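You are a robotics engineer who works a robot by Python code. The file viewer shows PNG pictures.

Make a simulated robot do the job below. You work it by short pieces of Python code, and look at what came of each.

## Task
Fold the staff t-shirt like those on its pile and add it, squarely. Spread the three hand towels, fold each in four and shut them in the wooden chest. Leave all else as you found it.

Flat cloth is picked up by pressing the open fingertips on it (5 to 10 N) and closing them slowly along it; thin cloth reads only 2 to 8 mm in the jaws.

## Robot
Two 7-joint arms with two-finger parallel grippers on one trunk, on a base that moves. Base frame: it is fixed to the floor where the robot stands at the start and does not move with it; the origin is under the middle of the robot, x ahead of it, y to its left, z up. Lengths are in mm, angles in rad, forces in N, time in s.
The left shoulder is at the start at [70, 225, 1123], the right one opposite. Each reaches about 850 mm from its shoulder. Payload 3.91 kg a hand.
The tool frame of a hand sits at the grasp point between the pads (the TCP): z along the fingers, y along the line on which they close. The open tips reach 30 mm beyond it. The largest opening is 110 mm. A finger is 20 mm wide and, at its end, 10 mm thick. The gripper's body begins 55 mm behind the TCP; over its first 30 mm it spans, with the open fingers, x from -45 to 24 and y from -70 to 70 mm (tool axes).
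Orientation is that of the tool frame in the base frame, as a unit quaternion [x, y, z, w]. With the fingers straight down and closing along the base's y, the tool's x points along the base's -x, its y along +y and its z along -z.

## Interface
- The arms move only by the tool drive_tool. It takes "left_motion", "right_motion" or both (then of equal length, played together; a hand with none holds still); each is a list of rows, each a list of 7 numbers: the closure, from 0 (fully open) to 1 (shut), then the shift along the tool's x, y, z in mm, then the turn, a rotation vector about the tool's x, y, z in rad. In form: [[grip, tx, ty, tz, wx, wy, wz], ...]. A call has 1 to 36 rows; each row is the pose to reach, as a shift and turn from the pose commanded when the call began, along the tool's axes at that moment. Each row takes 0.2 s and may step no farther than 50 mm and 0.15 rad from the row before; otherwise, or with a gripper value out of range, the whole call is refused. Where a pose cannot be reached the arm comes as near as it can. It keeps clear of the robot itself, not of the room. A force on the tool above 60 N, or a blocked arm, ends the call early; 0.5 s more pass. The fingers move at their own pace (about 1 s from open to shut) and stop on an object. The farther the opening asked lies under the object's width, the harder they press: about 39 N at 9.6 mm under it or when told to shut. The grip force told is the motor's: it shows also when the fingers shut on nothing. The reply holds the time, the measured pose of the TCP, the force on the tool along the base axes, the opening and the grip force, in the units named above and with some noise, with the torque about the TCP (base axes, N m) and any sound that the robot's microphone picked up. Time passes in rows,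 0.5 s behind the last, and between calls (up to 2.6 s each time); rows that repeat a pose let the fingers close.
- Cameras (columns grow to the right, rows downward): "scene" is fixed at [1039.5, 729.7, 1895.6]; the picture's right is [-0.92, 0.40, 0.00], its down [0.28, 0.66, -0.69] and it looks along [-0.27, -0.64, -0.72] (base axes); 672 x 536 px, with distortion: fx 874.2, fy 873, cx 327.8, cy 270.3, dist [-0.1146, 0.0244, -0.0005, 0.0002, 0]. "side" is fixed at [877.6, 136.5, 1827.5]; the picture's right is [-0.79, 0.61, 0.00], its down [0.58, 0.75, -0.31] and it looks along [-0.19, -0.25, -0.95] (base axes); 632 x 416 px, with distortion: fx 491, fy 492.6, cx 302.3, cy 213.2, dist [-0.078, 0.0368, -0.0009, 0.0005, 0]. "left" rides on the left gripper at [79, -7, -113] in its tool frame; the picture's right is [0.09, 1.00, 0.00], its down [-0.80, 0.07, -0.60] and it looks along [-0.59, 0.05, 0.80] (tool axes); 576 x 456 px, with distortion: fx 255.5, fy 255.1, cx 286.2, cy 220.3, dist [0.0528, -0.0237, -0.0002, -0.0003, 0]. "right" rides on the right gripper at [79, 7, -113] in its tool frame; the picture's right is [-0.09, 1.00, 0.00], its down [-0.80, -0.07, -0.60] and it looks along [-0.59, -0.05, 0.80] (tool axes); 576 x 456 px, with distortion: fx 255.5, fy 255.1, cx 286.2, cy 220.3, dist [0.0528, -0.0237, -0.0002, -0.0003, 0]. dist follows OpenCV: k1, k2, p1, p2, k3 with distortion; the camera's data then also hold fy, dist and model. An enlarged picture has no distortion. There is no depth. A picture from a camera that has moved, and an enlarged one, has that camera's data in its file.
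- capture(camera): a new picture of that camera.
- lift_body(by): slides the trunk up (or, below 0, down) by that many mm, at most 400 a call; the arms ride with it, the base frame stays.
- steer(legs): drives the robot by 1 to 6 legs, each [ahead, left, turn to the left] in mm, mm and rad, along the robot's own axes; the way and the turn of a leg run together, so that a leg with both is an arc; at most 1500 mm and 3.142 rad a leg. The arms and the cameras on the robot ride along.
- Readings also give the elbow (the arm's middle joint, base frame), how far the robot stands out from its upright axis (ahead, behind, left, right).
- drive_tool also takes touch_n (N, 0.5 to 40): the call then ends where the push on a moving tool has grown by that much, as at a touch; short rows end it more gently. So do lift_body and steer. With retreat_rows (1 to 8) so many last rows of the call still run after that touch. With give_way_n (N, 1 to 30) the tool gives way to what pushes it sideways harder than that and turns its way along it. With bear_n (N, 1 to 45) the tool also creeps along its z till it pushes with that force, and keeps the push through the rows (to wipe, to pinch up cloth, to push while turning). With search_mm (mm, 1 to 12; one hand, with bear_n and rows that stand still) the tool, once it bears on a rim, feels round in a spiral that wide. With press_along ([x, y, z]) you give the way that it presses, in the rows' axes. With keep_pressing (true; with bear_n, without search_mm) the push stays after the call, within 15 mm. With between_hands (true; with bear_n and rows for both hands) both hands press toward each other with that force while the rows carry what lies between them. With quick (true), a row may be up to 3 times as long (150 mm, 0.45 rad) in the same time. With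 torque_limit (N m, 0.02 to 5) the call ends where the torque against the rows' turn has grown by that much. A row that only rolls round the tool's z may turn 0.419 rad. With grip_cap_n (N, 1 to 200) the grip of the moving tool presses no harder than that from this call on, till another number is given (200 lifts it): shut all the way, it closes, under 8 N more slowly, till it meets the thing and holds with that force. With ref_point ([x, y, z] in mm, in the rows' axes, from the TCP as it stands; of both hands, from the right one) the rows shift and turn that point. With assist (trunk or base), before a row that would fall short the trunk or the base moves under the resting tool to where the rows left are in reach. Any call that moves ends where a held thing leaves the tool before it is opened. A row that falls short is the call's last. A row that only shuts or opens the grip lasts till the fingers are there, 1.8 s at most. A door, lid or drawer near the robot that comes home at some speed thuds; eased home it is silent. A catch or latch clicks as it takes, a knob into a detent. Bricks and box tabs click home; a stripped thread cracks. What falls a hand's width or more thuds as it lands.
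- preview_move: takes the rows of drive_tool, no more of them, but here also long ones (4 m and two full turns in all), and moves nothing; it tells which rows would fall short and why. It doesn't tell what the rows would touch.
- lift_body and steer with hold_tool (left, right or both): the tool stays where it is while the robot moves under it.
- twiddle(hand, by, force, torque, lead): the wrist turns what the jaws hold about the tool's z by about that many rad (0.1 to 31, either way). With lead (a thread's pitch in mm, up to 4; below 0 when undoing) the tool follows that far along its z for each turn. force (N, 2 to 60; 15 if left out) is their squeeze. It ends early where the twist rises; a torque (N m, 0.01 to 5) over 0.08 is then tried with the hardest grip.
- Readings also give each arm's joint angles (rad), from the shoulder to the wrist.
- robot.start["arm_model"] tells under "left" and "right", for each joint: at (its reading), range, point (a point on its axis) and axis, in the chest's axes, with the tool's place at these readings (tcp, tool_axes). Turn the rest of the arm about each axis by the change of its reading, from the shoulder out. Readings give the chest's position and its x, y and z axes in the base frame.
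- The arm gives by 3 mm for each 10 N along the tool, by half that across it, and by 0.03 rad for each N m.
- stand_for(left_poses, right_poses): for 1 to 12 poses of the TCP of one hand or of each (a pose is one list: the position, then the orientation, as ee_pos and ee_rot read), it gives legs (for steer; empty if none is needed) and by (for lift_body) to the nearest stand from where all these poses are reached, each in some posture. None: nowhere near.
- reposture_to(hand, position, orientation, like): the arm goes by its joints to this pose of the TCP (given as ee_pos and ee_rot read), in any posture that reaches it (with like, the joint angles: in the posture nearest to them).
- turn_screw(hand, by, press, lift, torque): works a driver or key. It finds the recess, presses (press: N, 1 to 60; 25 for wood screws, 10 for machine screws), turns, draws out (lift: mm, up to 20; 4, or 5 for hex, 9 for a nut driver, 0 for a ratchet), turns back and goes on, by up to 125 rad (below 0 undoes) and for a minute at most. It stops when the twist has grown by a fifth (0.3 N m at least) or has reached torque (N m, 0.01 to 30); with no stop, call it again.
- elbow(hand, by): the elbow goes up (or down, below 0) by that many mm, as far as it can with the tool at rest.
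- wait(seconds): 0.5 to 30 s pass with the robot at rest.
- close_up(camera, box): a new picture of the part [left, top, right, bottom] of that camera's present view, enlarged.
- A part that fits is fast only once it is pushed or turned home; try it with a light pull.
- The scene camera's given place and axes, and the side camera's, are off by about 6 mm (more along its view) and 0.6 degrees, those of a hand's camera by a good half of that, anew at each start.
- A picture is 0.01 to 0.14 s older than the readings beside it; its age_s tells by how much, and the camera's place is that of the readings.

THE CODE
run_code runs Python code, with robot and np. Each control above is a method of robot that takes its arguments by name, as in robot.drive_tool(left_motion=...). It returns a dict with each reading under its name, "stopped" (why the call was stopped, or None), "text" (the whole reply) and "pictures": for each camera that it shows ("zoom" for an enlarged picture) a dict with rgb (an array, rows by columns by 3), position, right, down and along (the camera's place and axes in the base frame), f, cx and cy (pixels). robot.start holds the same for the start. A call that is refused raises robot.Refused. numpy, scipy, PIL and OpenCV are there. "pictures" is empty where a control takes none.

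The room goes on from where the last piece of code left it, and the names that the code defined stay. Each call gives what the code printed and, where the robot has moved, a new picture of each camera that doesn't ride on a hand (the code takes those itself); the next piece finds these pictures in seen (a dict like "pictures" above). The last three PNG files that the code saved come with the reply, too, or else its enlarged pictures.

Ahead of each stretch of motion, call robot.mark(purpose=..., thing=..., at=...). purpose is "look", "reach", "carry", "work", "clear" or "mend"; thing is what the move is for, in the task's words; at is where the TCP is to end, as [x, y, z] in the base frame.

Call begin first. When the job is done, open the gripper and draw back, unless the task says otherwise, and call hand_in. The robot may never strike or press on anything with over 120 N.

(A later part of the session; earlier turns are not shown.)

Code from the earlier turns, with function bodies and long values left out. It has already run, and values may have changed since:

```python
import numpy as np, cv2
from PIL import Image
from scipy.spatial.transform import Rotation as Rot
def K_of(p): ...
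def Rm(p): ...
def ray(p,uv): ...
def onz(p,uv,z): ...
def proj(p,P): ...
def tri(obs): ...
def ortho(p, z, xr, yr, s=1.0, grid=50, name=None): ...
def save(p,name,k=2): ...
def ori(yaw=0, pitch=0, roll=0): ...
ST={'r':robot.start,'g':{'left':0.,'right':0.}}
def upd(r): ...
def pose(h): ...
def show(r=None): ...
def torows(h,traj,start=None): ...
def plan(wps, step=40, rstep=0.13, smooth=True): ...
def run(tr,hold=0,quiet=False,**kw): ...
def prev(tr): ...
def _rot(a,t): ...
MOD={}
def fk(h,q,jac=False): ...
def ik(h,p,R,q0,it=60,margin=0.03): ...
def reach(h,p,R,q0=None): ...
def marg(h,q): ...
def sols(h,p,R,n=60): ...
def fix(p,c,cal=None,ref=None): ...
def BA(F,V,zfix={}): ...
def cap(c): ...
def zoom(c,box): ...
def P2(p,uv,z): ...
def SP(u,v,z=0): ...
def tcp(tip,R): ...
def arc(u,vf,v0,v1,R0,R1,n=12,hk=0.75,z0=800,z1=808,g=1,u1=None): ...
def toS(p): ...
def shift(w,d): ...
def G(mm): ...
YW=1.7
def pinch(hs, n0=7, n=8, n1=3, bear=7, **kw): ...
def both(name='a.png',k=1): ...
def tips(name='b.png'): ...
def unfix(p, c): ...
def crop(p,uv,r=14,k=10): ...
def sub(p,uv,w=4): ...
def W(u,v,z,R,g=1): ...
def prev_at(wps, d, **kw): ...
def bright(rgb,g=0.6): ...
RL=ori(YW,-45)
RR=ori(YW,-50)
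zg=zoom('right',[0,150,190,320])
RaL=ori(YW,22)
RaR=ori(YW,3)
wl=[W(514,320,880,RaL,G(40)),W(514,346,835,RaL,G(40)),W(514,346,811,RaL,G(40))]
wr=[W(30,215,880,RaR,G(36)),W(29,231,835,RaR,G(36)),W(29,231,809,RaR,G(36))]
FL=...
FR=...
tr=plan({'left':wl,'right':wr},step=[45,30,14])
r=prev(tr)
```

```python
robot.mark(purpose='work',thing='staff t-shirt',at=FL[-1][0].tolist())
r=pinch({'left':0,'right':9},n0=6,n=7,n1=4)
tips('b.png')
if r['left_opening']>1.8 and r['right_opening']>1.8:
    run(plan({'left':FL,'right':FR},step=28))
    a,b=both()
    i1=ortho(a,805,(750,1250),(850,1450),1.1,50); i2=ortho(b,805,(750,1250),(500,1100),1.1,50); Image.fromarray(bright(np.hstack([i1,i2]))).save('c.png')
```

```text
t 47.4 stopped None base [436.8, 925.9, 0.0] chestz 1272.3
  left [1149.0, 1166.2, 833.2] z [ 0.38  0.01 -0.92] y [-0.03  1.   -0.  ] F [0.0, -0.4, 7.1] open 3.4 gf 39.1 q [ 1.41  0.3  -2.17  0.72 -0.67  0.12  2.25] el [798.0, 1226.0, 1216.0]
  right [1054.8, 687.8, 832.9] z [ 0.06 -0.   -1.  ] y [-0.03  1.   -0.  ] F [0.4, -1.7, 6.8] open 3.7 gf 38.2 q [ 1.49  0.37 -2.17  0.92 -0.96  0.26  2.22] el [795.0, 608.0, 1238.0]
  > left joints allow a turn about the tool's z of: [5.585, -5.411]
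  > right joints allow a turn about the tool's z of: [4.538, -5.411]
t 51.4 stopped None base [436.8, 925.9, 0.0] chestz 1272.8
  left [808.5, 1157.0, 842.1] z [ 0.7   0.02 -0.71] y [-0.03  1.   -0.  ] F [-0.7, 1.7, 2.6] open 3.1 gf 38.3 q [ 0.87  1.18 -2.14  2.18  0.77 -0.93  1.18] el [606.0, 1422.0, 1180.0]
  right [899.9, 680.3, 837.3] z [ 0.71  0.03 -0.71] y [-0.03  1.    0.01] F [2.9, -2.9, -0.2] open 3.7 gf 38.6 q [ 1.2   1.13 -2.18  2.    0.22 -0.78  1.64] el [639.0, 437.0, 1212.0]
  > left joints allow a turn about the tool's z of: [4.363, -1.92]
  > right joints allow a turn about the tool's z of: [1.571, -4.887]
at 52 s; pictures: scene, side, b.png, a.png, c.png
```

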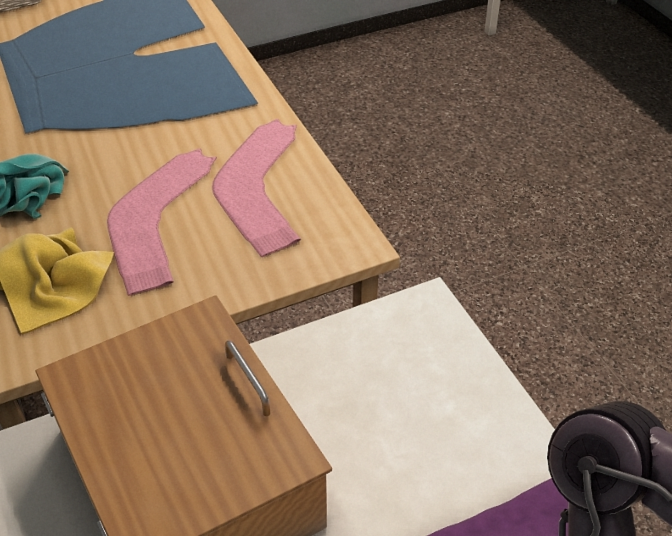

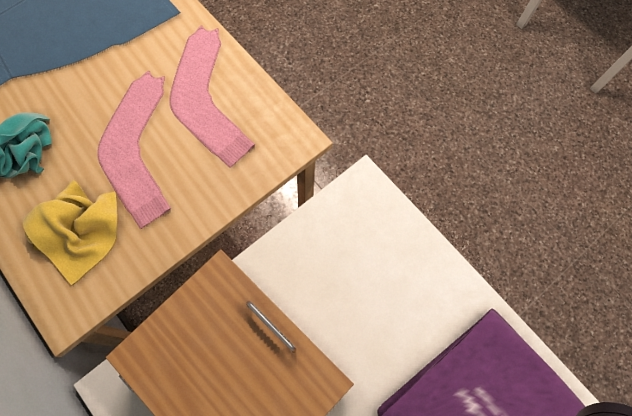

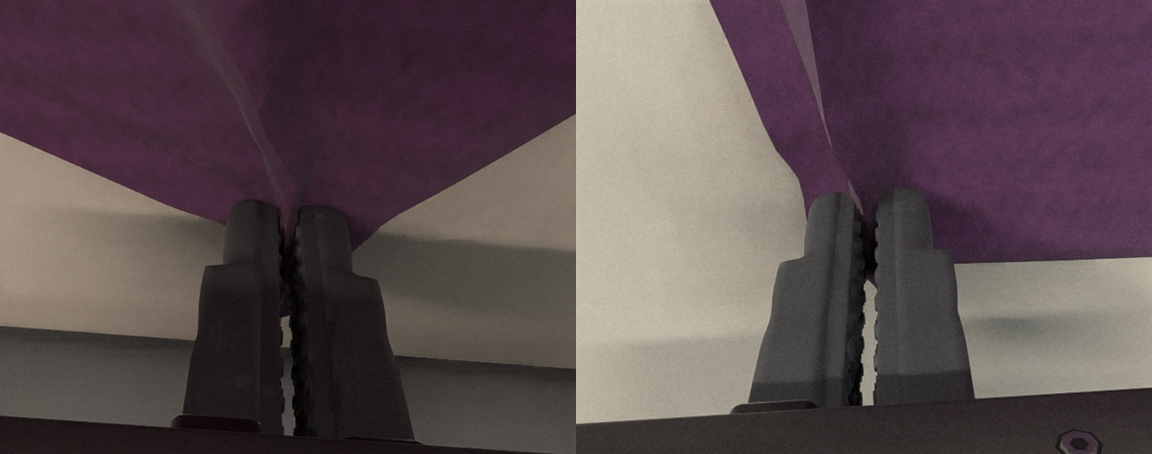

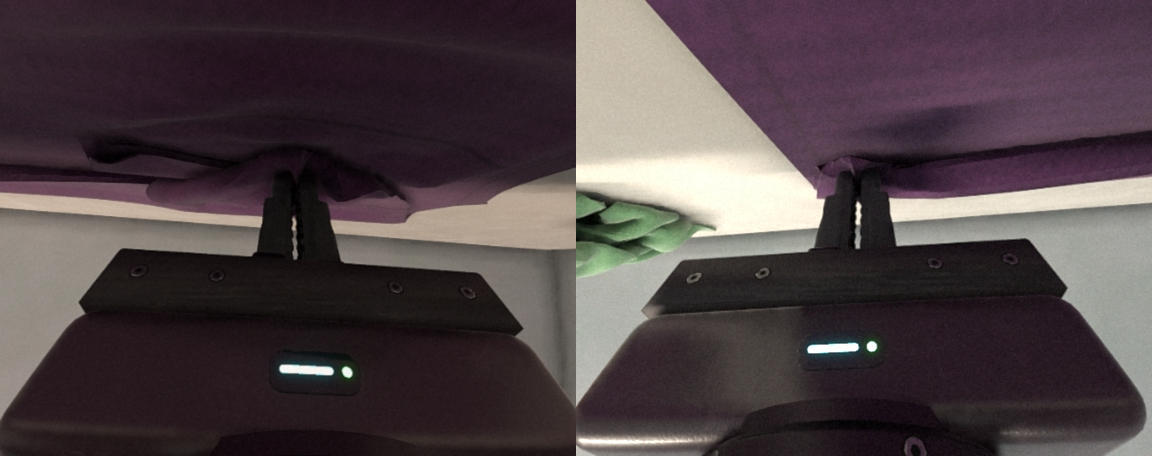

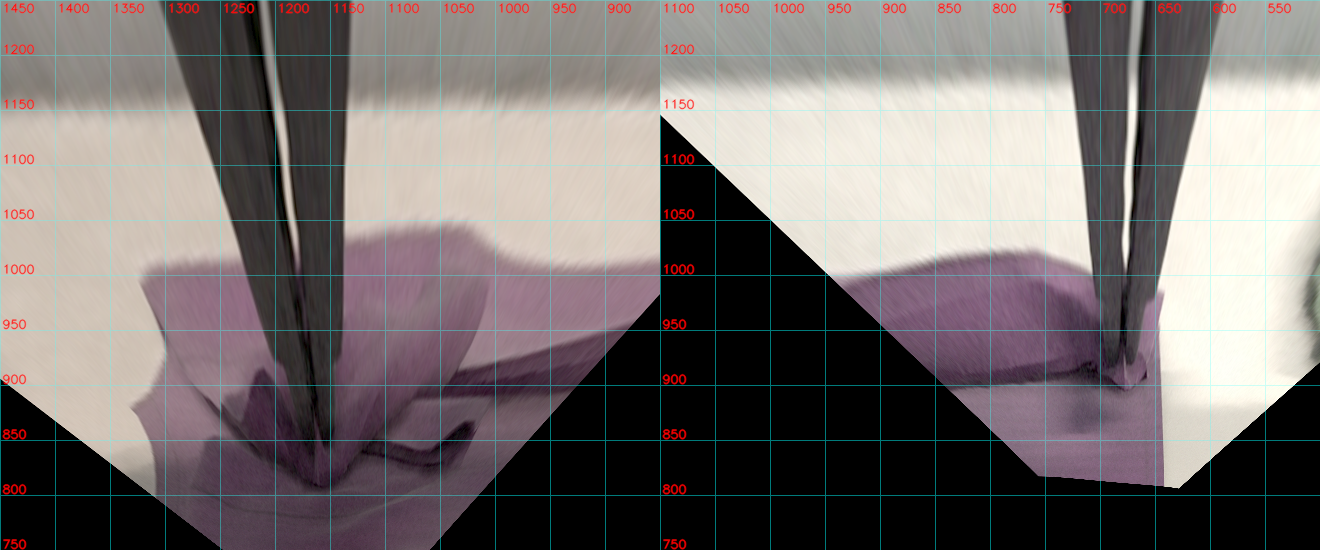

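```python
show()
za=zoom('left',[330,130,530,240]); zb=zoom('right',[190,130,400,240])
Image.fromarray(bright(za['rgb'])).resize((1152,908),Image.LANCZOS).save('a.png'); Image.fromarray(bright(zb['rgb'])).resize((1152,908),Image.LANCZOS).save('b.png')
for z in (802,806,810,814,818):
    print(z,'shoulder corner',toS(onz(a,[(487,203)],z)[None]),'hem corner',toS(onz(b,[(241,197)],z)[None]),'mid',toS(onz(a,[(0,191),(200,207)],z)),toS(onz(b,[(400,197),(570,176)],z)))
```

```text
t 51.4 stopped None base [436.8, 925.9, 0.0] chestz 1272.8
  left [808.5, 1157.0, 842.1] z [ 0.7   0.02 -0.71] y [-0.03  1.   -0.  ] F [-0.7, 1.7, 2.6] open 3.1 gf 38.3 q [ 0.87  1.18 -2.14  2.18  0.77 -0.93  1.18] el [606.0, 1422.0, 1180.0]
  right [899.9, 680.3, 837.3] z [ 0.71  0.03 -0.71] y [-0.03  1.    0.01] F [2.9, -2.9, -0.2] open 3.7 gf 38.6 q [ 1.2   1.13 -2.18  2.    0.22 -0.78  1.64] el [639.0, 437.0, 1212.0]
  > left joints allow a turn about the tool's z of: [4.363, -1.92]
  > right joints allow a turn about the tool's z of: [1.571, -4.887]
802 shoulder corner [[694.  84.]] hem corner [[ -8. 167.]] mid [[161. 208.]
 [405. 209.]] [[158. 226.]
 [303. 194.]]
806 shoulder corner [[682.  71.]] hem corner [[ -4. 152.]] mid [[181. 188.]
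 [411. 188.]] [[150. 207.]
 [285. 177.]]
810 shoulder corner [[671.  58.]] hem corner [[ -1. 136.]] mid [[202. 167.]
 [417. 168.]] [[142. 188.]
 [268. 160.]]
814 shoulder corner [[659.  45.]] hem corner [[  2. 121.]] mid [[223. 146.]
 [423. 147.]] [[135. 168.]
 [250. 143.]]
818 shoulder corner [[648.  32.]] hem corner [[  6. 106.]] mid [[243. 126.]
 [429. 126.]] [[127. 149.]
 [233. 126.]]
at 54 s; pictures: a.png, b.png
```

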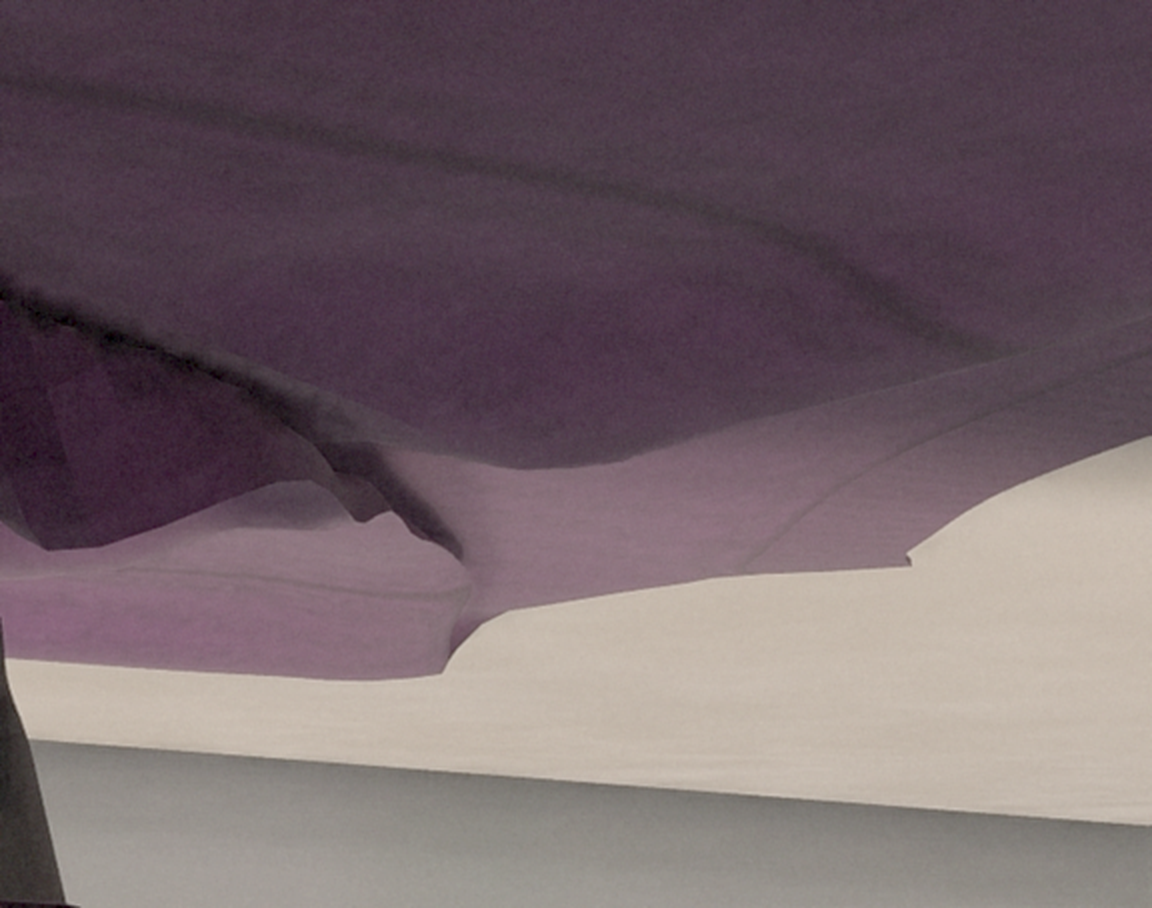

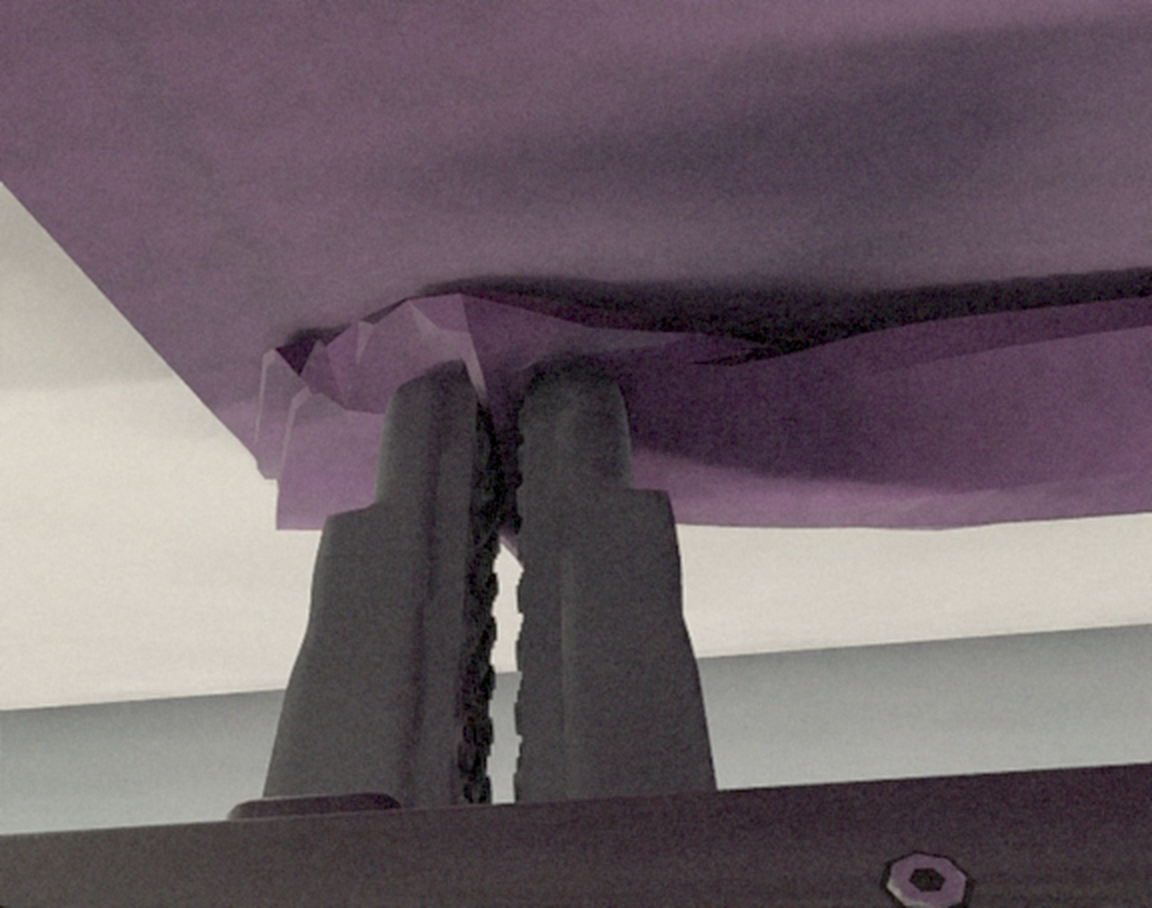

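```python
import time
for z in (802,806,810,814):
    print(z,toS(onz(za,np.array([(910,566),(510,611),(443,673),(380,680),(10,659),(470,590),(130,570)])/2,z)).tolist())
```

```text
802 [[697.0, 87.0], [661.0, 138.0], [683.0, 203.0], [675.0, 217.0], [587.0, 228.0], [646.0, 124.0], [586.0, 130.0]]
806 [[685.0, 74.0], [652.0, 121.0], [672.0, 182.0], [665.0, 196.0], [582.0, 206.0], [638.0, 109.0], [581.0, 114.0]]
810 [[673.0, 61.0], [642.0, 105.0], [661.0, 162.0], [655.0, 175.0], [577.0, 185.0], [629.0, 94.0], [576.0, 99.0]]
814 [[662.0, 47.0], [633.0, 89.0], [651.0, 142.0], [644.0, 154.0], [572.0, 163.0], [620.0, 78.0], [571.0, 83.0]]
at 54 s; pictures: none, as the robot has not moved
```

```python
R45=ori(YW,45)
wl=[W(514,0,822,R45,1),W(514,-1,821,R45,G(14)),W(514,-4,821,R45,G(38)),W(514,-40,850,R45,G(45)),W(500,-60,1060,ori(YW,-8),G(45))]
wr=[W(34,95,817,R45,1),W(34,94,816,R45,G(14)),W(34,91,816,R45,G(38)),W(34,55,845,R45,G(45)),W(130,-40,1060,ori(YW,-8),G(45))]
tr=plan({'left':wl,'right':wr},step=[11,0.7,1.5,25,40])
r=prev(tr)
if 'every row' in r['text']:
    robot.mark(purpose='clear',thing='staff t-shirt',at=wl[-1][0].tolist())
    run(tr)
    a,b=both()
    i1=ortho(a,805,(620,1050),(800,1450),1.1,50); i2=ortho(b,805,(620,1050),(500,1100),1.1,50); Image.fromarray(bright(np.hstack([i1,i2]))).save('c.png')
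```

```text
15 rows: left hand would fall short: row 10, 11, 12, 13, 14, 15 (row 10: joint 4 at its end (1 is at the shoulder); short by 32.0 mm and 0.122 rad; another posture of the arm reaches the last pose; with assist the robot looks for a place from which the rows are in reach)
at 57 s; pictures: scene, side
```

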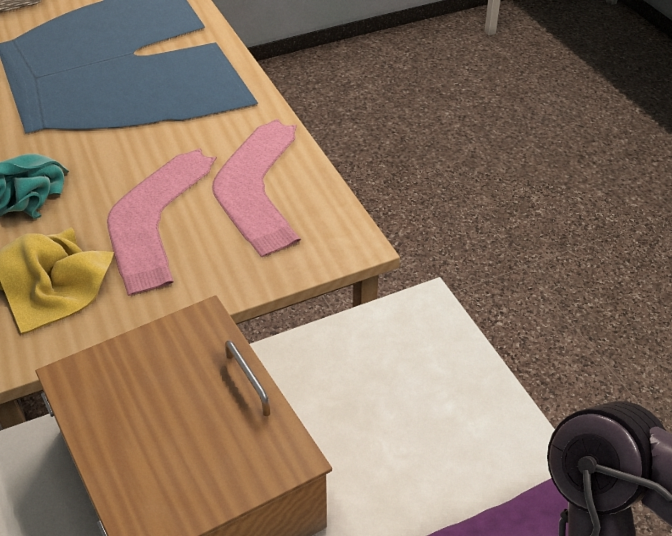

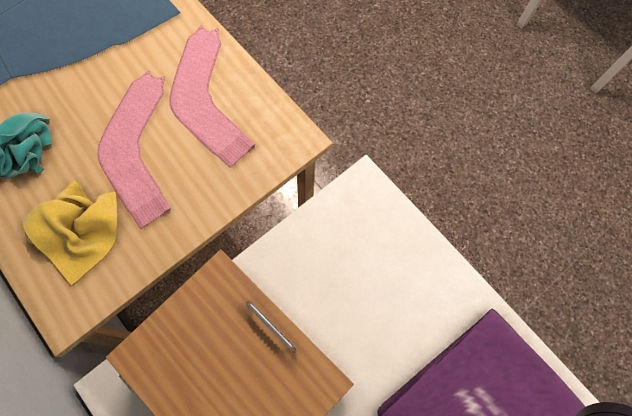

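```python
wl=[W(514,0,822,R45,1),W(514,-1,821,R45,G(14)),W(514,-3,821,R45,G(38)),W(514,-28,852,ori(YW,30),G(45)),W(505,-10,940,ori(YW,0),G(45)),W(500,10,1060,ori(YW,-22),G(45))]
wr=[W(34,95,817,R45,1),W(34,94,816,R45,G(14)),W(34,92,816,R45,G(38)),W(34,65,847,ori(YW,30),G(45)),W(80,30,940,ori(YW,0),G(45)),W(130,10,1060,ori(YW,-22),G(45))]
tr=plan({'left':wl,'right':wr},step=[11,0.7,1.0,25,40,40])
r=prev(tr)
if 'every row' in r['text']:
    robot.mark(purpose='clear',thing='staff t-shirt',at=wl[-1][0].tolist())
    run(tr)
    a,b=both()
    i1=ortho(a,805,(620,1050),(800,1450),1.1,50); i2=ortho(b,805,(620,1050),(500,1100),1.1,50); Image.fromarray(bright(np.hstack([i1,i2]))).save('c.png')
```

```text
16 rows: every row is in reach
t 61.9 stopped None base [436.8, 925.9, 0.0] chestz 1273.4
  left [831.2, 1143.1, 1086.6] z [-0.37 -0.01 -0.93] y [-0.03  1.    0.01] F [-0.7, -1.4, 1.3] open 43.5 gf 0.0 q [ 2.22  0.7  -2.21  1.9  -1.46  0.73  2.59] el [710.0, 1334.0, 1409.0]
  right [842.5, 774.8, 1085.5] z [-0.38 -0.01 -0.93] y [-0.03  1.   -0.  ] F [0.6, -2.0, -2.1] open 43.9 gf 0.2 q [ 2.12  0.53 -2.08  1.81 -1.44  0.75  2.66] el [743.1, 565.0, 1406.0]
  > left joints allow a turn about the tool's z of: [5.585, -0.349]
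  > right joints allow a turn about the tool's z of: [0.349, -5.76]
at 62 s; pictures: scene, side, a.png, c.png
```

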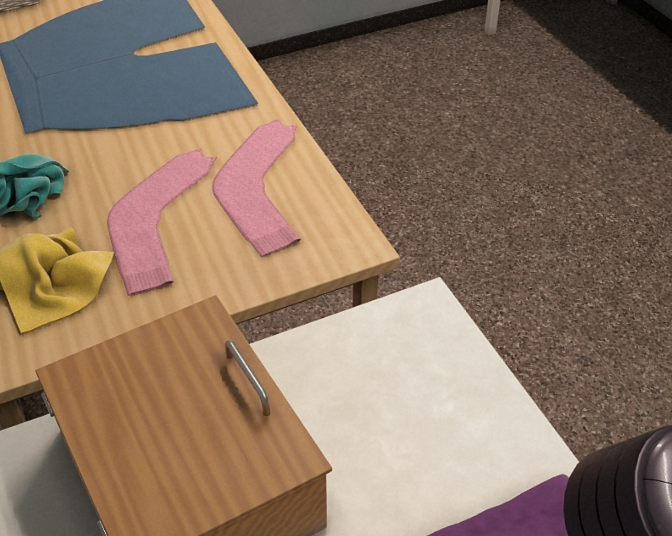

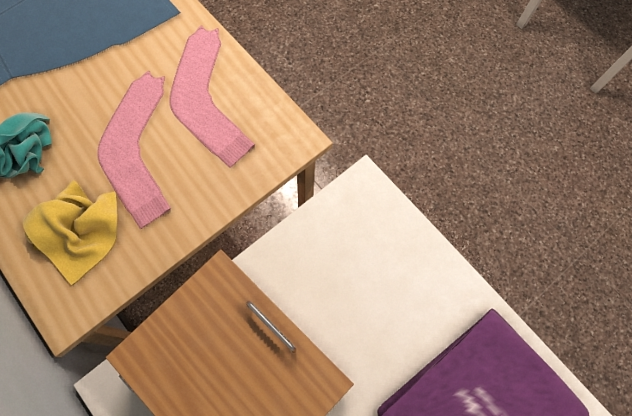

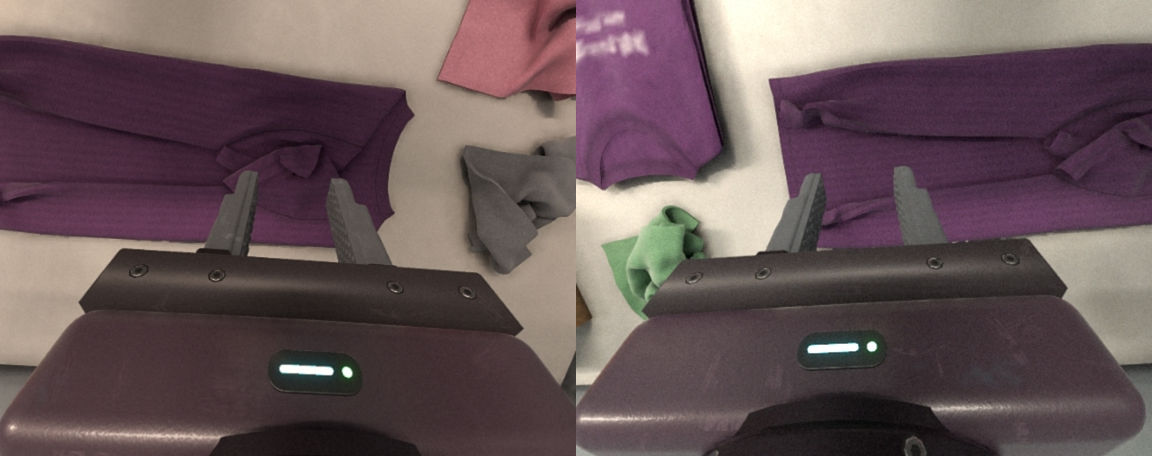

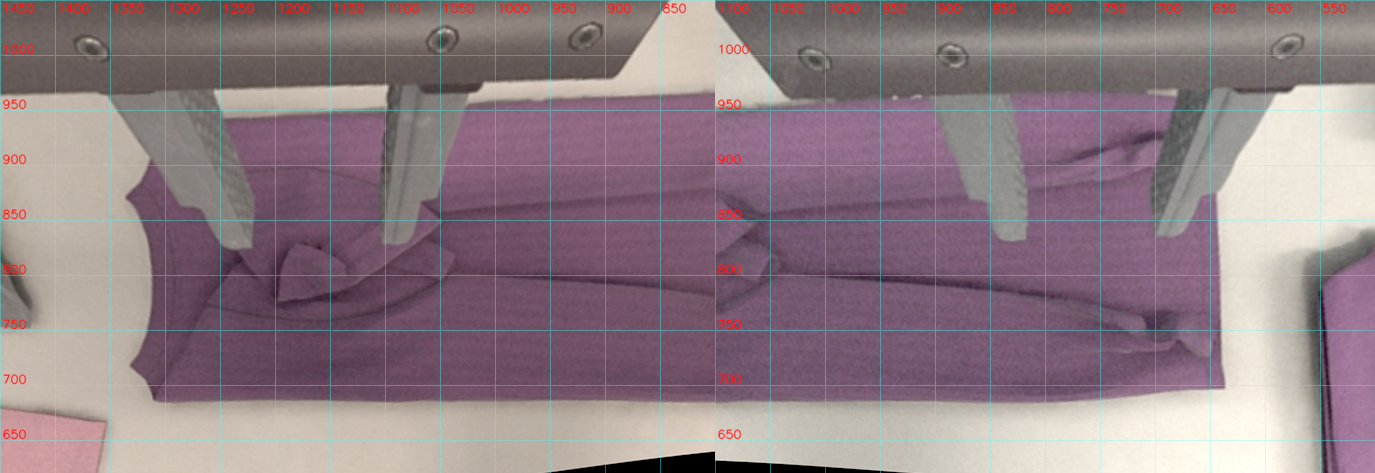

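```python
STRIP=(a,b)
def rel(B,p,R):
    Z=Rot.from_euler('z',B[2],degrees=True).inv()
    return Z.apply(np.array(p,float)-[B[0]+4,B[1],B[3]]),Z*R
SEEDS=[np.array(s) for s in([1.8,0.7,-2.1,1.6,-1.15,0.2,0],[1.2,1.0,-2.1,1.8,0.3,-0.7,0],[1.4,0.4,-2.0,1.0,-0.3,0.3,0],[0.9,0.6,-1.3,1.5,-0.3,-0.8,0])]
def okp(h,B,p,R,margin=0.08):
    pp,RR=rel(B,p,R)
    if np.linalg.norm(pp-RR.apply([0,0,190])-[65,225 if h=='left' else -225,0])>650: return None
    m=MOD[h]; keep=m['rng'][6].copy(); m['rng'][6]=[-9,9]
    try:
        for s in SEEDS:
            s=s.copy(); t,R0=fk(h,s); w=(Rot.from_matrix(R0).inv()*RR); 
            ang=2*np.arctan2(w.as_quat()[2],w.as_quat()[3]); ang=(ang+np.pi)%(2*np.pi)-np.pi
            s[6]+=ang*(-1 if h=='left' else 1)
            q,e=ik(h,pp,RR,s,it=30,margin=margin)
            if e<2: return q
    finally: m['rng'][6]=keep
def xlim(hd): 
    t=np.radians(abs(hd)); return 400+80*np.cos(t)-100*np.sin(t)-40
def P(x,y,z,R): return tcp([x,y,z],R),R
t0=time.time()
PK=ori(-90+YW,45); LY=ori(-90+YW,-70)
for far in('left','right'):
  near='right' if far=='left' else 'left'
  for hd in(-40,-20,0,20,40):
    bx=xlim(hd)-10; s1='';s2=''
    for by in range(200,1700,100):
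        B=(bx,by,hd,1300)
        if okp(far,B,*P(895,1294,805,PK)) is not None and okp(near,B,*P(727,1290,805,PK)) is not None: s1+=' %d'%by
        if okp(far,B,*P(913,690,865,LY)) is not None and okp(near,B,*P(745,686,865,LY)) is not None: s2+=' %d'%by
    print('far=',far,'hd',hd,'bx',round(bx),'pick:',s1,'| lay:',s2)
print(time.time()-t0)
```

```text
far= left hd -40 bx 347 pick:  1500 1600 | lay: 
far= left hd -20 bx 391 pick:  1600 | lay: 
far= left hd 0 bx 430 pick:  | lay: 
far= left hd 20 bx 391 pick:  | lay: 
far= left hd 40 bx 347 pick:  | lay: 
far= right hd -40 bx 347 pick:  | lay: 
far= right hd -20 bx 391 pick:  1500 1600 | lay: 
far= right hd 0 bx 430 pick:  1300 1500 1600 | lay: 
far= right hd 20 bx 391 pick:  1500 | lay: 
far= right hd 40 bx 347 pick:  | lay:  300
1.1999132633209229
at 62 s; pictures: none, as the robot has not moved
```

```python
SEEDS+= [np.array(s) for s in([1.0,0.8,-1.2,1.3,1.0,1.0,0],[1.0,0.8,-1.2,1.3,1.0,-1.0,0],[0.5,0.5,-0.6,1.5,-0.8,-0.8,0],[1.8,0.5,-2.3,1.3,0.8,0.8,0])]
def scan(fn,hds=(-40,-20,0,20,40),zs=(1150,1250,1350),ys=range(100,1700,50),fars=('left','right')):
    for far in fars:
        near='right' if far=='left' else 'left'
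        for hd in hds:
            out=[]
            for cz in zs:
                ok=[by for by in ys if all(okp(h,(xlim(hd),by,hd,cz),*pp) is not None for h,pp in zip((far,near),fn))]
                out.append('%d:%s'%(cz,(f'{ok[0]}-{ok[-1]}({len(ok)})' if ok else '-')))
            print('  far=',far,'hd',hd,out)
for t in(45,30):
    R=ori(-90+YW,t); print('pick',t); scan([P(895,1294,805,R),P(727,1290,805,R)])
for t in(70,50):
    R=ori(-90+YW,-t); print('lay',t); scan([P(913,690,860,R),P(745,686,860,R)])
```

```text
pick 45
  far= left hd -40 ['1150:-', '1250:1550-1650(3)', '1350:1500-1650(4)']
  far= left hd -20 ['1150:1600-1650(2)', '1250:1650-1650(1)', '1350:1350-1600(6)']
  far= left hd 0 ['1150:1450-1550(3)', '1250:-', '1350:1550-1550(1)']
  far= left hd 20 ['1150:1300-1450(4)', '1250:1350-1400(2)', '1350:-']
  far= left hd 40 ['1150:-', '1250:-', '1350:-']
  far= right hd -40 ['1150:-', '1250:-', '1350:-']
  far= right hd -20 ['1150:-', '1250:1450-1650(5)', '1350:1550-1650(3)']
  far= right hd 0 ['1150:-', '1250:1650-1650(1)', '1350:1350-1650(7)']
  far= right hd 20 ['1150:-', '1250:-', '1350:1300-1500(5)']
  far= right hd 40 ['1150:-', '1250:-', '1350:1200-1350(4)']
pick 30
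  far= left hd -40 ['1150:1600-1650(2)', '1250:1400-1650(6)', '1350:1450-1650(5)']
  far= left hd -20 ['1150:1450-1650(5)', '1250:1450-1650(5)', '1350:1300-1600(7)']
  far= left hd 0 ['1150:1350-1550(5)', '1250:1350-1550(5)', '1350:1200-1500(7)']
  far= left hd 20 ['1150:1200-1400(5)', '1250:1200-1350(4)', '1350:1150-1300(4)']
  far= left hd 40 ['1150:-', '1250:-', '1350:-']
  far= right hd -40 ['1150:-', '1250:-', '1350:-']
  far= right hd -20 ['1150:1550-1650(3)', '1250:1400-1650(6)', '1350:1450-1650(5)']
  far= right hd 0 ['1150:1350-1600(6)', '1250:1350-1600(6)', '1350:1300-1600(7)']
  far= right hd 20 ['1150:1250-1500(6)', '1250:1250-1500(6)', '1350:1200-1500(7)']
  far= right hd 40 ['1150:1200-1300(3)', '1250:1050-1350(7)', '1350:1150-1300(4)']
lay 70
  far= left hd -40 ['1150:-', '1250:-', '1350:-']
  far= left hd -20 ['1150:-', '1250:-', '1350:550-550(1)']
  far= left hd 0 ['1150:-', '1250:-', '1350:300-500(3)']
  far= left hd 20 ['1150:150-200(2)', '1250:200-400(5)', '1350:-']
  far= left hd 40 ['1150:-', '1250:-', '1350:-']
  far= right hd -40 ['1150:-', '1250:-', '1350:-']
  far= right hd -20 ['1150:-', '1250:-', '1350:-']
  far= right hd 0 ['1150:-', '1250:-', '1350:-']
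  far= right hd 20 ['1150:-', '1250:-', '1350:-']
  far= right hd 40 ['1150:150-150(1)', '1250:200-250(2)', '1350:300-350(2)']
lay 50
  far= left hd -40 ['1150:-', '1250:-', '1350:750-800(2)']
  far= left hd -20 ['1150:-', '1250:-', '1350:700-700(1)']
  far= left hd 0 ['1150:-', '1250:-', '1350:350-650(3)']
  far= left hd 20 ['1150:200-200(1)', '1250:200-400(5)', '1350:250-400(4)']
  far= left hd 40 ['1150:-', '1250:-', '1350:-']
  far= right hd -40 ['1150:-', '1250:-', '1350:-']
  far= right hd -20 ['1150:550-650(3)', '1250:550-600(2)', '1350:-']
  far= right hd 0 ['1150:400-500(3)', '1250:500-500(1)', '1350:-']
  far= right hd 20 ['1150:350-350(1)', '1250:-', '1350:350-350(1)']
  far= right hd 40 ['1150:150-200(2)', '1250:200-300(3)', '1350:250-450(5)']
at 62 s; pictures: none, as the robot has not moved
```

```python
def base():
    r=ST['r']; c=r['chest position']; ax=np.array(r['chest axes'])
    hd=np.degrees(np.arctan2(ax[0][1],ax[0][0]))
    return (c[0]-4*np.cos(np.radians(hd)),c[1]-4*np.sin(np.radians(hd)),hd,c[2])
def emu(B,w):
    B0=base(); p,R=rel(B,w[0],w[1]); Z=Rot.from_euler('z',B0[2],degrees=True)
    return (Z.apply(p)+[B0[0]+4,B0[1],B0[3]],Z*R)+tuple(w[2:])
def prevseq(seq,step=70,rstep=0.25,verbose=True):
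    # seq: list of (B, left wp or None, right wp or None)
    wps={}
    for k,h in((1,'left'),(2,'right')):
        if seq[0][k] is not None: wps[h]=[emu(s[0],s[k]) for s in seq]
    tr=plan(wps,step=step,rstep=rstep,smooth=False)
    n=len(next(iter(tr.values()))); idx=np.unique(np.linspace(0,n-1,min(n,36)).round().astype(int))
    try: r=robot.preview_move(**{h+'_motion':torows(h,[t[i] for i in idx]) for h,t in tr.items()})
    except robot.Refused as e: print('refused',e); return None
    h=next(iter(wps)); marks=[]; j=0
    for w in wps[h]:
        d=[np.linalg.norm(tr[h][i][0]-w[0])+200*(tr[h][i][1].inv()*w[1]).magnitude() for i in idx[j:]]; j+=int(np.argmin(d)); marks.append(j+1)
    import re
    t=re.sub(r'; with assist[^)]*','',r['text']); t=re.sub(r'row (\d+)(?:, \d+)*, (\d+) \(',r'row \1..\2 (',t).replace(' (1 is at the shoulder)','')
    if verbose: print('  wp rows',marks,t.replace('\n',' | '))
    return r
def T(x,y,z,R,g=1): return (tcp([x,y,z],R),R,g)
print(base())
def OL(t,sp=0): return ori(-90+YW+sp,t)     # t>0: fingers point to -y
def OR(t,sp=0): return ori(90+YW+sp,-t)
for cz in(1300,1370):
  for by1,t1 in((1350,30),(1450,35),(1500,40)):
    B1=(430,by1,0,cz)
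    print(cz,by1,t1)
    prevseq([(B1,T(900,1294,1000,OL(10)),T(715,1290,1000,OR(10))),(B1,T(895,1294,805,OL(t1)),T(727,1290,805,OR(t1))),(B1,T(897,1235,970,OL(10)),T(729,1231,970,OR(10)))])
```

```text
(np.float64(442.800007999976), np.float64(927.7079999840001), np.float64(-0.11459140623778596), 1273.4)
1300 1350 30
  wp rows [7, 10, 13] every row is in reach
1300 1450 35
  wp rows [7, 10, 13] left hand would fall short: row 13 (row 13: the arm would meet the robot's body; short by 16.0 mm and 0.035 rad; no clear posture reaches the last pose from here; it does with the base -71.0 mm ahead and -71.0 to the left; it does with the tool turned by [-0.384, 0.349, -0.07] rad about the base axes)
1300 1500 40
  wp rows [7, 10, 13] left hand would fall short: row 13 (row 13: the arm would meet the robot's body; short by 55.0 mm and 0.175 rad; no clear posture reaches the last pose from here; it does with the base 0.0 mm ahead and -200.0 to the left)
1370 1350 30
  wp rows [7, 10, 13] every row is in reach
1370 1450 35
  wp rows [7, 10, 13] left hand would fall short: row 13 (row 13: the arm would meet the robot's body; short by 24.0 mm and 0.052 rad; no clear posture reaches the last pose from here; it does with the base -71.0 mm ahead and -71.0 to the left; it does with the tool turned by [-0.524, -0.017, 0.0] rad about the base axes)
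1370 1500 40
  wp rows [7, 10, 13] left hand would fall short: row 12..13 (row 12: the arm would meet the robot's body; short by 14.0 mm and 0.035 rad; no clear posture reaches the last pose from here; it does with the base 0.0 mm ahead and -200.0 to the left; it does with the tool turned by [-0.524, -0.017, 0.0] rad about the base axes)
at 62 s; pictures: scene, side
```

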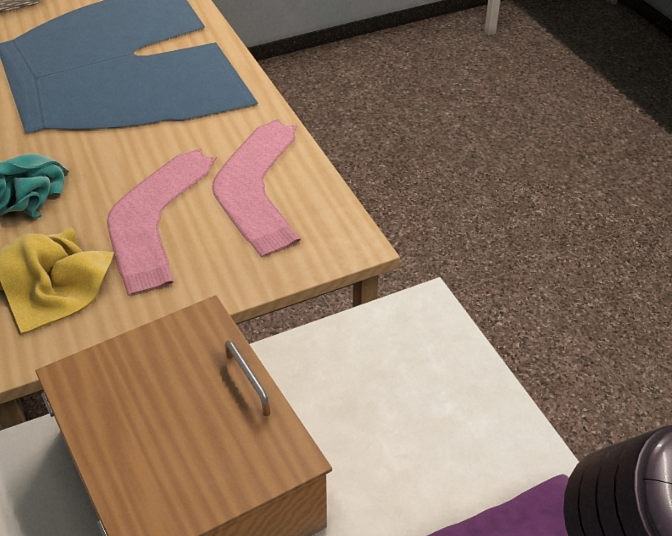

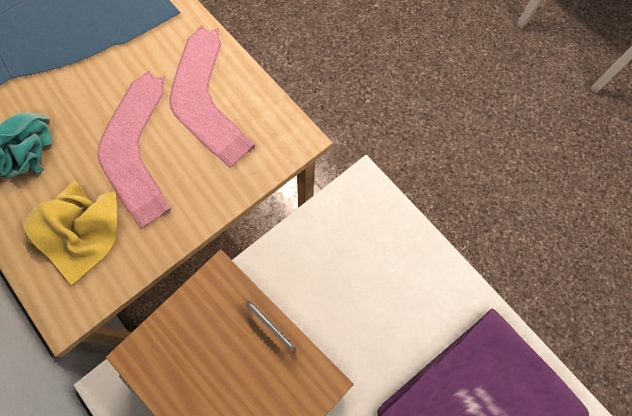

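```python
for cz in(1273,1350,1420):
  for by1,t1,by2,t2 in((1370,38,600,55),(1370,38,520,65),(1370,38,450,72)):
    B1=(430,by1,0,cz); B2=(430,by2,0,cz)
    print(cz,by1,t1,by2,t2)
    prevseq([(B1,T(900,1294,1000,OL(10)),T(715,1290,1000,OR(10))),(B1,T(895,1294,805,OL(t1)),T(727,1290,805,OR(t1))),(B1,T(897,1270,950,OL(15)),T(729,1266,950,OR(15))),
             (B2,T(910,760,950,OL(-25)),T(742,756,950,OR(-25))),(B2,T(913,690,865,OL(-t2)),T(745,686,865,OR(-t2)))])
```

```text
1273 1370 38 600 55
  wp rows [7, 10, 12, 16, 18] left hand would fall short: row 18 (row 18: joint 3, 5 at its end; short by 57.0 mm and 0.262 rad; no clear posture reaches the last pose from here; it does with the base -141.0 mm ahead and -141.0 to the left and the trunk moved by -150.0; it does with the tool turned by [-0.367, -0.227, -0.297] rad about the base axes) | right hand would fall short: row 10 (row 10: the arm would meet the robot's body; short by 19.0 mm and 0.052 rad; another posture of the arm reaches the last pose)
1273 1370 38 520 65
  wp rows [7, 10, 12, 17, 20] left hand would fall short: row 19..20 (row 19: joint 3, 5 at its end; short by 14.0 mm and 0.087 rad; no clear posture reaches the last pose from here; it does with the base -71.0 mm ahead and -71.0 to the left; it does with the tool turned by [-0.367, -0.175, -0.332] rad about the base axes)
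1273 1370 38 450 72
  wp rows [7, 10, 12, 18, 21] left hand would fall short: row 20..21 (row 20: joint 3, 5 at its end; short by 26.0 mm and 0.192 rad; the last pose is in reach with the trunk moved by 100.0 mm)
1350 1370 38 600 55
  wp rows [7, 10, 12, 16, 18] left hand would fall short: row 18 (row 18: joint 2, 3, 5 at its end; short by 60.0 mm and 0.262 rad; another posture of the arm reaches the last pose) | right hand would fall short: row 10 (row 10: the arm would meet the robot's body; short by 17.0 mm and 0.035 rad; another posture of the arm reaches the last pose)
1350 1370 38 520 65
  wp rows [7, 10, 12, 17, 20] left hand would fall short: row 19..20 (row 19: joint 3, 5 at its end; short by 17.0 mm and 0.087 rad; no clear posture reaches the last pose from here; it does with the base 0.0 mm ahead and -100.0 to the left; it does with the tool turned by [-0.175, -0.087, -0.175] rad about the base axes) | right hand would fall short: row 10 (row 10: the arm would meet the robot's body; short by 20.0 mm and 0.052 rad; another posture of the arm reaches the last pose)
1350 1370 38 450 72
  wp rows [7, 10, 12, 18, 21] left hand would fall short: row 20..21 (row 20: joint 3, 5 at its end; short by 21.0 mm and 0.157 rad; no clear posture reaches the last pose from here; it does with the base 0.0 mm ahead and -100.0 to the left; it does with the tool turned by [0.0, -0.087, -0.244] rad about the base axes)
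1420 1370 38 600 55
  wp rows [7, 10, 12, 16, 18] left hand would fall short: row 17..18 (row 17: the arm would meet the robot's body; short by 13.0 mm and 0.052 rad; no clear posture reaches the last pose from here; it does with the base 0.0 mm ahead and -200.0 to the left; it does with the tool turned by [-0.367, -0.227, -0.297] rad about the base axes) | right hand would fall short: row 10 (row 10: the arm would meet the robot's body; short by 23.0 mm and 0.052 rad; another posture of the arm reaches the last pose)
1420 1370 38 520 65
  wp rows [7, 10, 12, 17, 20] left hand would fall short: row 19..20 (row 19: joint 3, 5 at its end; short by 17.0 mm and 0.087 rad; no clear posture reaches the last pose from here; it does with the base 318.0 mm ahead and -318.0 to the left; it does with the tool turned by [-0.367, -0.175, -0.332] rad about the base axes) | right hand would fall short: row 10 (row 10: the arm would meet the robot's body; short by 27.0 mm and 0.07 rad; another posture of the arm reaches the last pose)
1420 1370 38 450 72
  wp rows [7, 10, 12, 18, 21] left hand would fall short: row 20..21 (row 20: joint 3, 5 at its end; short by 19.0 mm and 0.122 rad; the last pose is in reach with the trunk moved by -50.0 mm)
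at 62 s; pictures: scene, side
```

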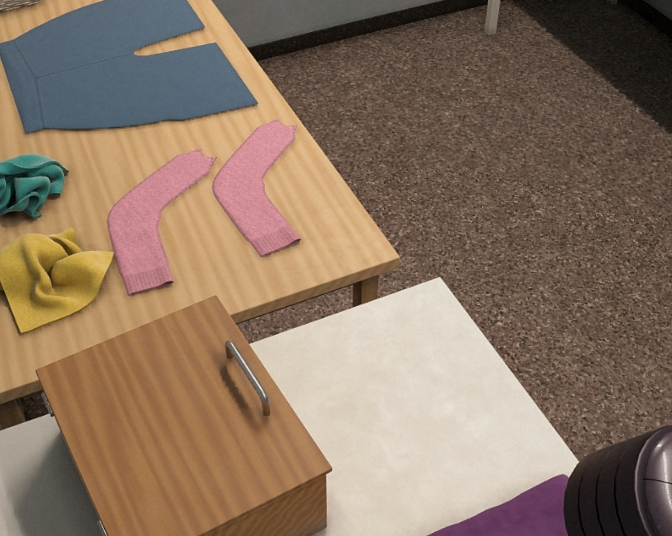

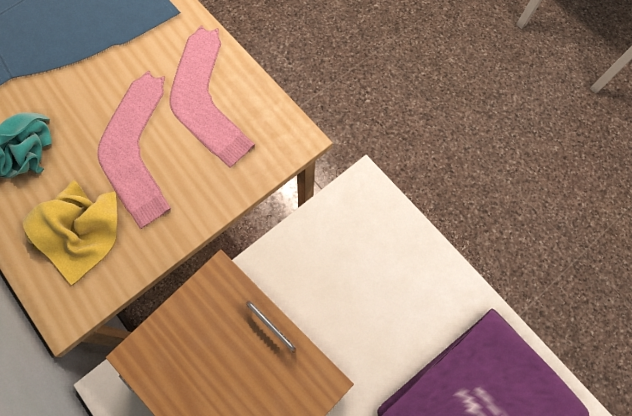

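```python
def seqC(cz,B1,B2,t1,t2,zl=865):
    return [(B1,T(900,1330,1040,ori(-30,0)),T(780,1100,1040,ori(90,0))),(B1,T(900,1320,1020,ori(-60,0)),T(740,1180,1020,ori(180,0))),
            (B1,T(900,1294,950,OL(15)),T(715,1290,950,OL(15))),(B1,T(895,1294,805,OL(t1)),T(727,1290,805,OL(t1))),(B1,T(897,1270,950,OL(15)),T(729,1266,950,OL(15))),
            (B2,T(910,760,950,OL(-25)),T(742,756,950,OL(-25))),(B2,T(913,690,zl,OL(-t2)),T(745,686,zl,OL(-t2)))]
for cz in(1273,1340):
  for bx2,by2,hd2,t2 in((430,380,0,70),(420,400,10,70),(400,380,20,70),(400,300,20,75),(420,450,10,62)):
    B1=(430,1350,0,cz); B2=(bx2,by2,hd2,cz)
    print(cz,B2,t2); prevseq(seqC(cz,B1,B2,35,t2))
```

```text
1273 (430, 380, 0, 1273) 70
  wp rows [7, 13, 19, 21, 24, 30, 33] left hand would fall short: row 32..33 (row 32: joint 3, 5 at its end; short by 18.0 mm and 0.122 rad; the last pose is in reach with the trunk moved by 100.0 mm) | right hand would fall short: row 13..33 (row 13: joint 5, 7 at its end; short by 10.0 mm and 2.932 rad; another posture of the arm reaches the last pose)
1273 (420, 400, 10, 1273) 70
  wp rows [7, 13, 19, 21, 24, 29, 32] left hand would fall short: row 31..32 (row 31: joint 3, 5 at its end; short by 20.0 mm and 0.122 rad; the last pose is in reach with the trunk moved by 50.0 mm) | right hand would fall short: row 13..32 (row 13: joint 5, 7 at its end; short by 9.0 mm and 2.95 rad; another posture of the arm reaches the last pose)
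1273 (400, 380, 20, 1273) 70
  wp rows [7, 13, 19, 22, 24, 29, 32] left hand would fall short: row 31..32 (row 31: joint 3, 5 at its end; short by 25.0 mm and 0.175 rad; another posture of the arm reaches the last pose) | right hand would fall short: row 13..32 (row 13: joint 5, 7 at its end; short by 9.0 mm and 2.967 rad; another posture of the arm reaches the last pose)
1273 (400, 300, 20, 1273) 75
  wp rows [7, 13, 19, 21, 24, 29, 33] left hand would fall short: row 32..33 (row 32: joint 3, 5 at its end; short by 18.0 mm and 0.122 rad; another posture of the arm reaches the last pose) | right hand would fall short: row 13..33 (row 13: joint 5, 7 at its end; short by 10.0 mm and 2.932 rad; another posture of the arm reaches the last pose)
1273 (420, 450, 10, 1273) 62
  wp rows [7, 13, 19, 22, 24, 28, 31] left hand would fall short: row 31 (row 31: joint 3, 5 at its end; short by 50.0 mm and 0.279 rad; the last pose is in reach with the trunk moved by 50.0 mm) | right hand would fall short: row 13..31 (row 13: joint 5, 7 at its end; short by 10.0 mm and 2.967 rad; another posture of the arm reaches the last pose)
1340 (430, 380, 0, 1340) 70
  wp rows [7, 13, 19, 21, 24, 30, 33] left hand would fall short: row 32..33 (row 32: joint 3, 5 at its end; short by 9.0 mm and 0.07 rad; the last pose is in reach with the trunk moved by 50.0 mm) | right hand would fall short: row 13..33 (row 13: joint 5, 7 at its end; short by 9.0 mm and 2.897 rad; another posture of the arm reaches the last pose)
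1340 (420, 400, 10, 1340) 70
  wp rows [7, 13, 19, 21, 24, 29, 32] left hand would fall short: row 31..32 (row 31: joint 3, 5 at its end; short by 17.0 mm and 0.105 rad; another posture of the arm reaches the last pose) | right hand would fall short: row 13..32 (row 13: joint 5, 7 at its end; short by 9.0 mm and 2.915 rad; another posture of the arm reaches the last pose)
1340 (400, 380, 20, 1340) 70
  wp rows [7, 13, 19, 22, 24, 29, 32] left hand would fall short: row 31..32 (row 31: the arm would meet the robot's body; short by 34.0 mm and 0.209 rad; the last pose is in reach with the trunk moved by -50.0 mm) | right hand would fall short: row 13..32 (row 13: joint 5, 7 at its end; short by 8.0 mm and 2.932 rad; another posture of the arm reaches the last pose)
1340 (400, 300, 20, 1340) 75
  wp rows [7, 13, 19, 21, 24, 29, 33] left hand would fall short: row 32..33 (row 32: the arm can't take that pose from this posture; short by 28.0 mm and 0.192 rad; the last pose is in reach with the trunk moved by -50.0 mm) | right hand would fall short: row 13..33 (row 13: joint 5, 7 at its end; short by 8.0 mm and 2.915 rad; another posture of the arm reaches the last pose)
1340 (420, 450, 10, 1340) 62
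  wp rows [7, 13, 19, 22, 24, 28, 31] left hand would fall short: row 30..31 (row 30: joint 3, 5 at its end; short by 4.0 mm and 0.017 rad; another posture of the arm reaches the last pose) | right hand would fall short: row 13..31 (row 13: joint 5, 7 at its end; short by 9.0 mm and 2.915 rad; another posture of the arm reaches the last pose)
at 62 s; pictures: scene, side
```

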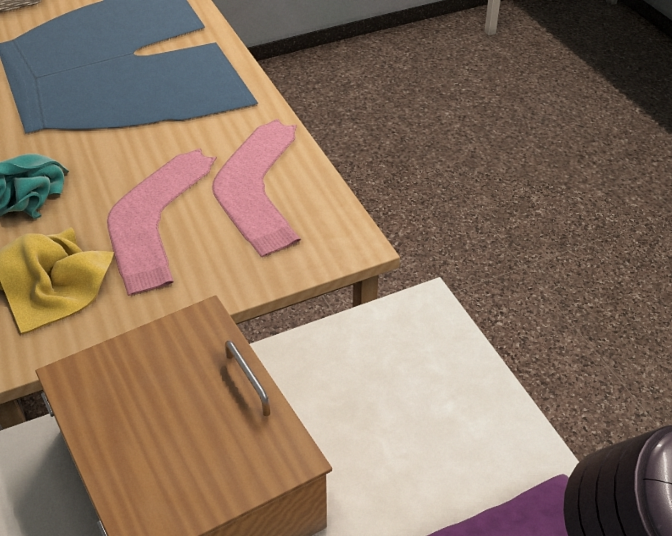

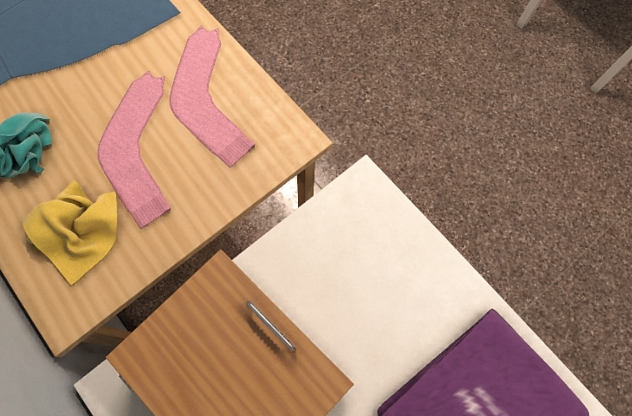

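```python
def seqC(B1,B2,t1,t2,sp=8):
    return [(B1,T(690,1310,980,OL(10,sp)),T(915,1294,980,OR(10,-sp))),(B1,T(727,1290,805,OL(t1,sp)),T(895,1294,805,OR(t1+5,-sp))),(B1,T(729,1266,950,OL(15,sp/2)),T(897,1270,950,OR(15,-sp/2))),
            (B2,T(742,756,950,OL(-25)),T(910,760,950,OR(-25))),(B2,T(745,686,870,OL(-t2,-sp)),T(913,690,870,OR(-t2+5,sp)))]
for cz in(1273,1340):
  for B1,B2 in(((380,1300,30),(380,330,30)),((360,1230,40),(360,300,40)),((360,1150,45),(360,250,45)),((390,1330,25),(390,380,25))):
    print(cz,B1,B2); prevseq(seqC(B1+(cz,),B2+(cz,),40,70))
```

```text
1273 (380, 1300, 30) (380, 330, 30)
  wp rows [8, 11, 13, 20, 23] left hand would fall short: row 23 (row 23: joint 3, 5 at its end; short by 40.0 mm and 0.279 rad; the last pose is in reach with the trunk moved by 50.0 mm) | right hand would fall short: row 11 (row 11: joint 3, 5 at its end; short by 11.0 mm and 0.052 rad; another posture of the arm reaches the last pose)
1273 (360, 1230, 40) (360, 300, 40)
  wp rows [9, 12, 14, 20, 23] left hand would fall short: row 22..23 (row 22: the arm would meet the robot's body; short by 11.0 mm and 0.07 rad; another posture of the arm reaches the last pose)
1273 (360, 1150, 45) (360, 250, 45)
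  wp rows [9, 12, 14, 20, 23] left hand would fall short: row 23 (row 23: the arm would meet the robot's body; short by 38.0 mm and 0.279 rad; another posture of the arm reaches the last pose) | right hand would fall short: row 12..13 (row 12: joint 3, 5 at its end; short by 53.0 mm and 0.175 rad; another posture of the arm reaches the last pose)
1273 (390, 1330, 25) (390, 380, 25)
  wp rows [8, 10, 13, 19, 22] left hand would fall short: row 21..22 (row 21: joint 3, 5 at its end; short by 10.0 mm and 0.07 rad; the last pose is in reach with the trunk moved by 100.0 mm)
1340 (380, 1300, 30) (380, 330, 30)
  wp rows [8, 11, 13, 20, 23] left hand would fall short: row 22..23 (row 22: joint 3, 5 at its end; short by 5.0 mm and 0.035 rad; another posture of the arm reaches the last pose) | right hand would fall short: row 11 (row 11: joint 3, 5 at its end; short by 18.0 mm and 0.07 rad; another posture of the arm reaches the last pose)
1340 (360, 1230, 40) (360, 300, 40)
  wp rows [9, 12, 14, 20, 23] left hand would fall short: row 22..23 (row 22: the arm would meet the robot's body; short by 8.0 mm and 0.052 rad; another posture of the arm reaches the last pose)
1340 (360, 1150, 45) (360, 250, 45)
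  wp rows [9, 12, 14, 20, 23] left hand would fall short: row 23 (row 23: the arm would meet the robot's body; short by 38.0 mm and 0.279 rad; another posture of the arm reaches the last pose) | right hand would fall short: row 12..13 (row 12: joint 3, 5 at its end; short by 59.0 mm and 0.192 rad; another posture of the arm reaches the last pose)
1340 (390, 1330, 25) (390, 380, 25)
  wp rows [8, 10, 13, 19, 22] left hand would fall short: row 21..22 (row 21: joint 3, 5 at its end; short by 11.0 mm and 0.07 rad; the last pose is in reach with the trunk moved by 50.0 mm)
at 62 s; pictures: scene, side
```

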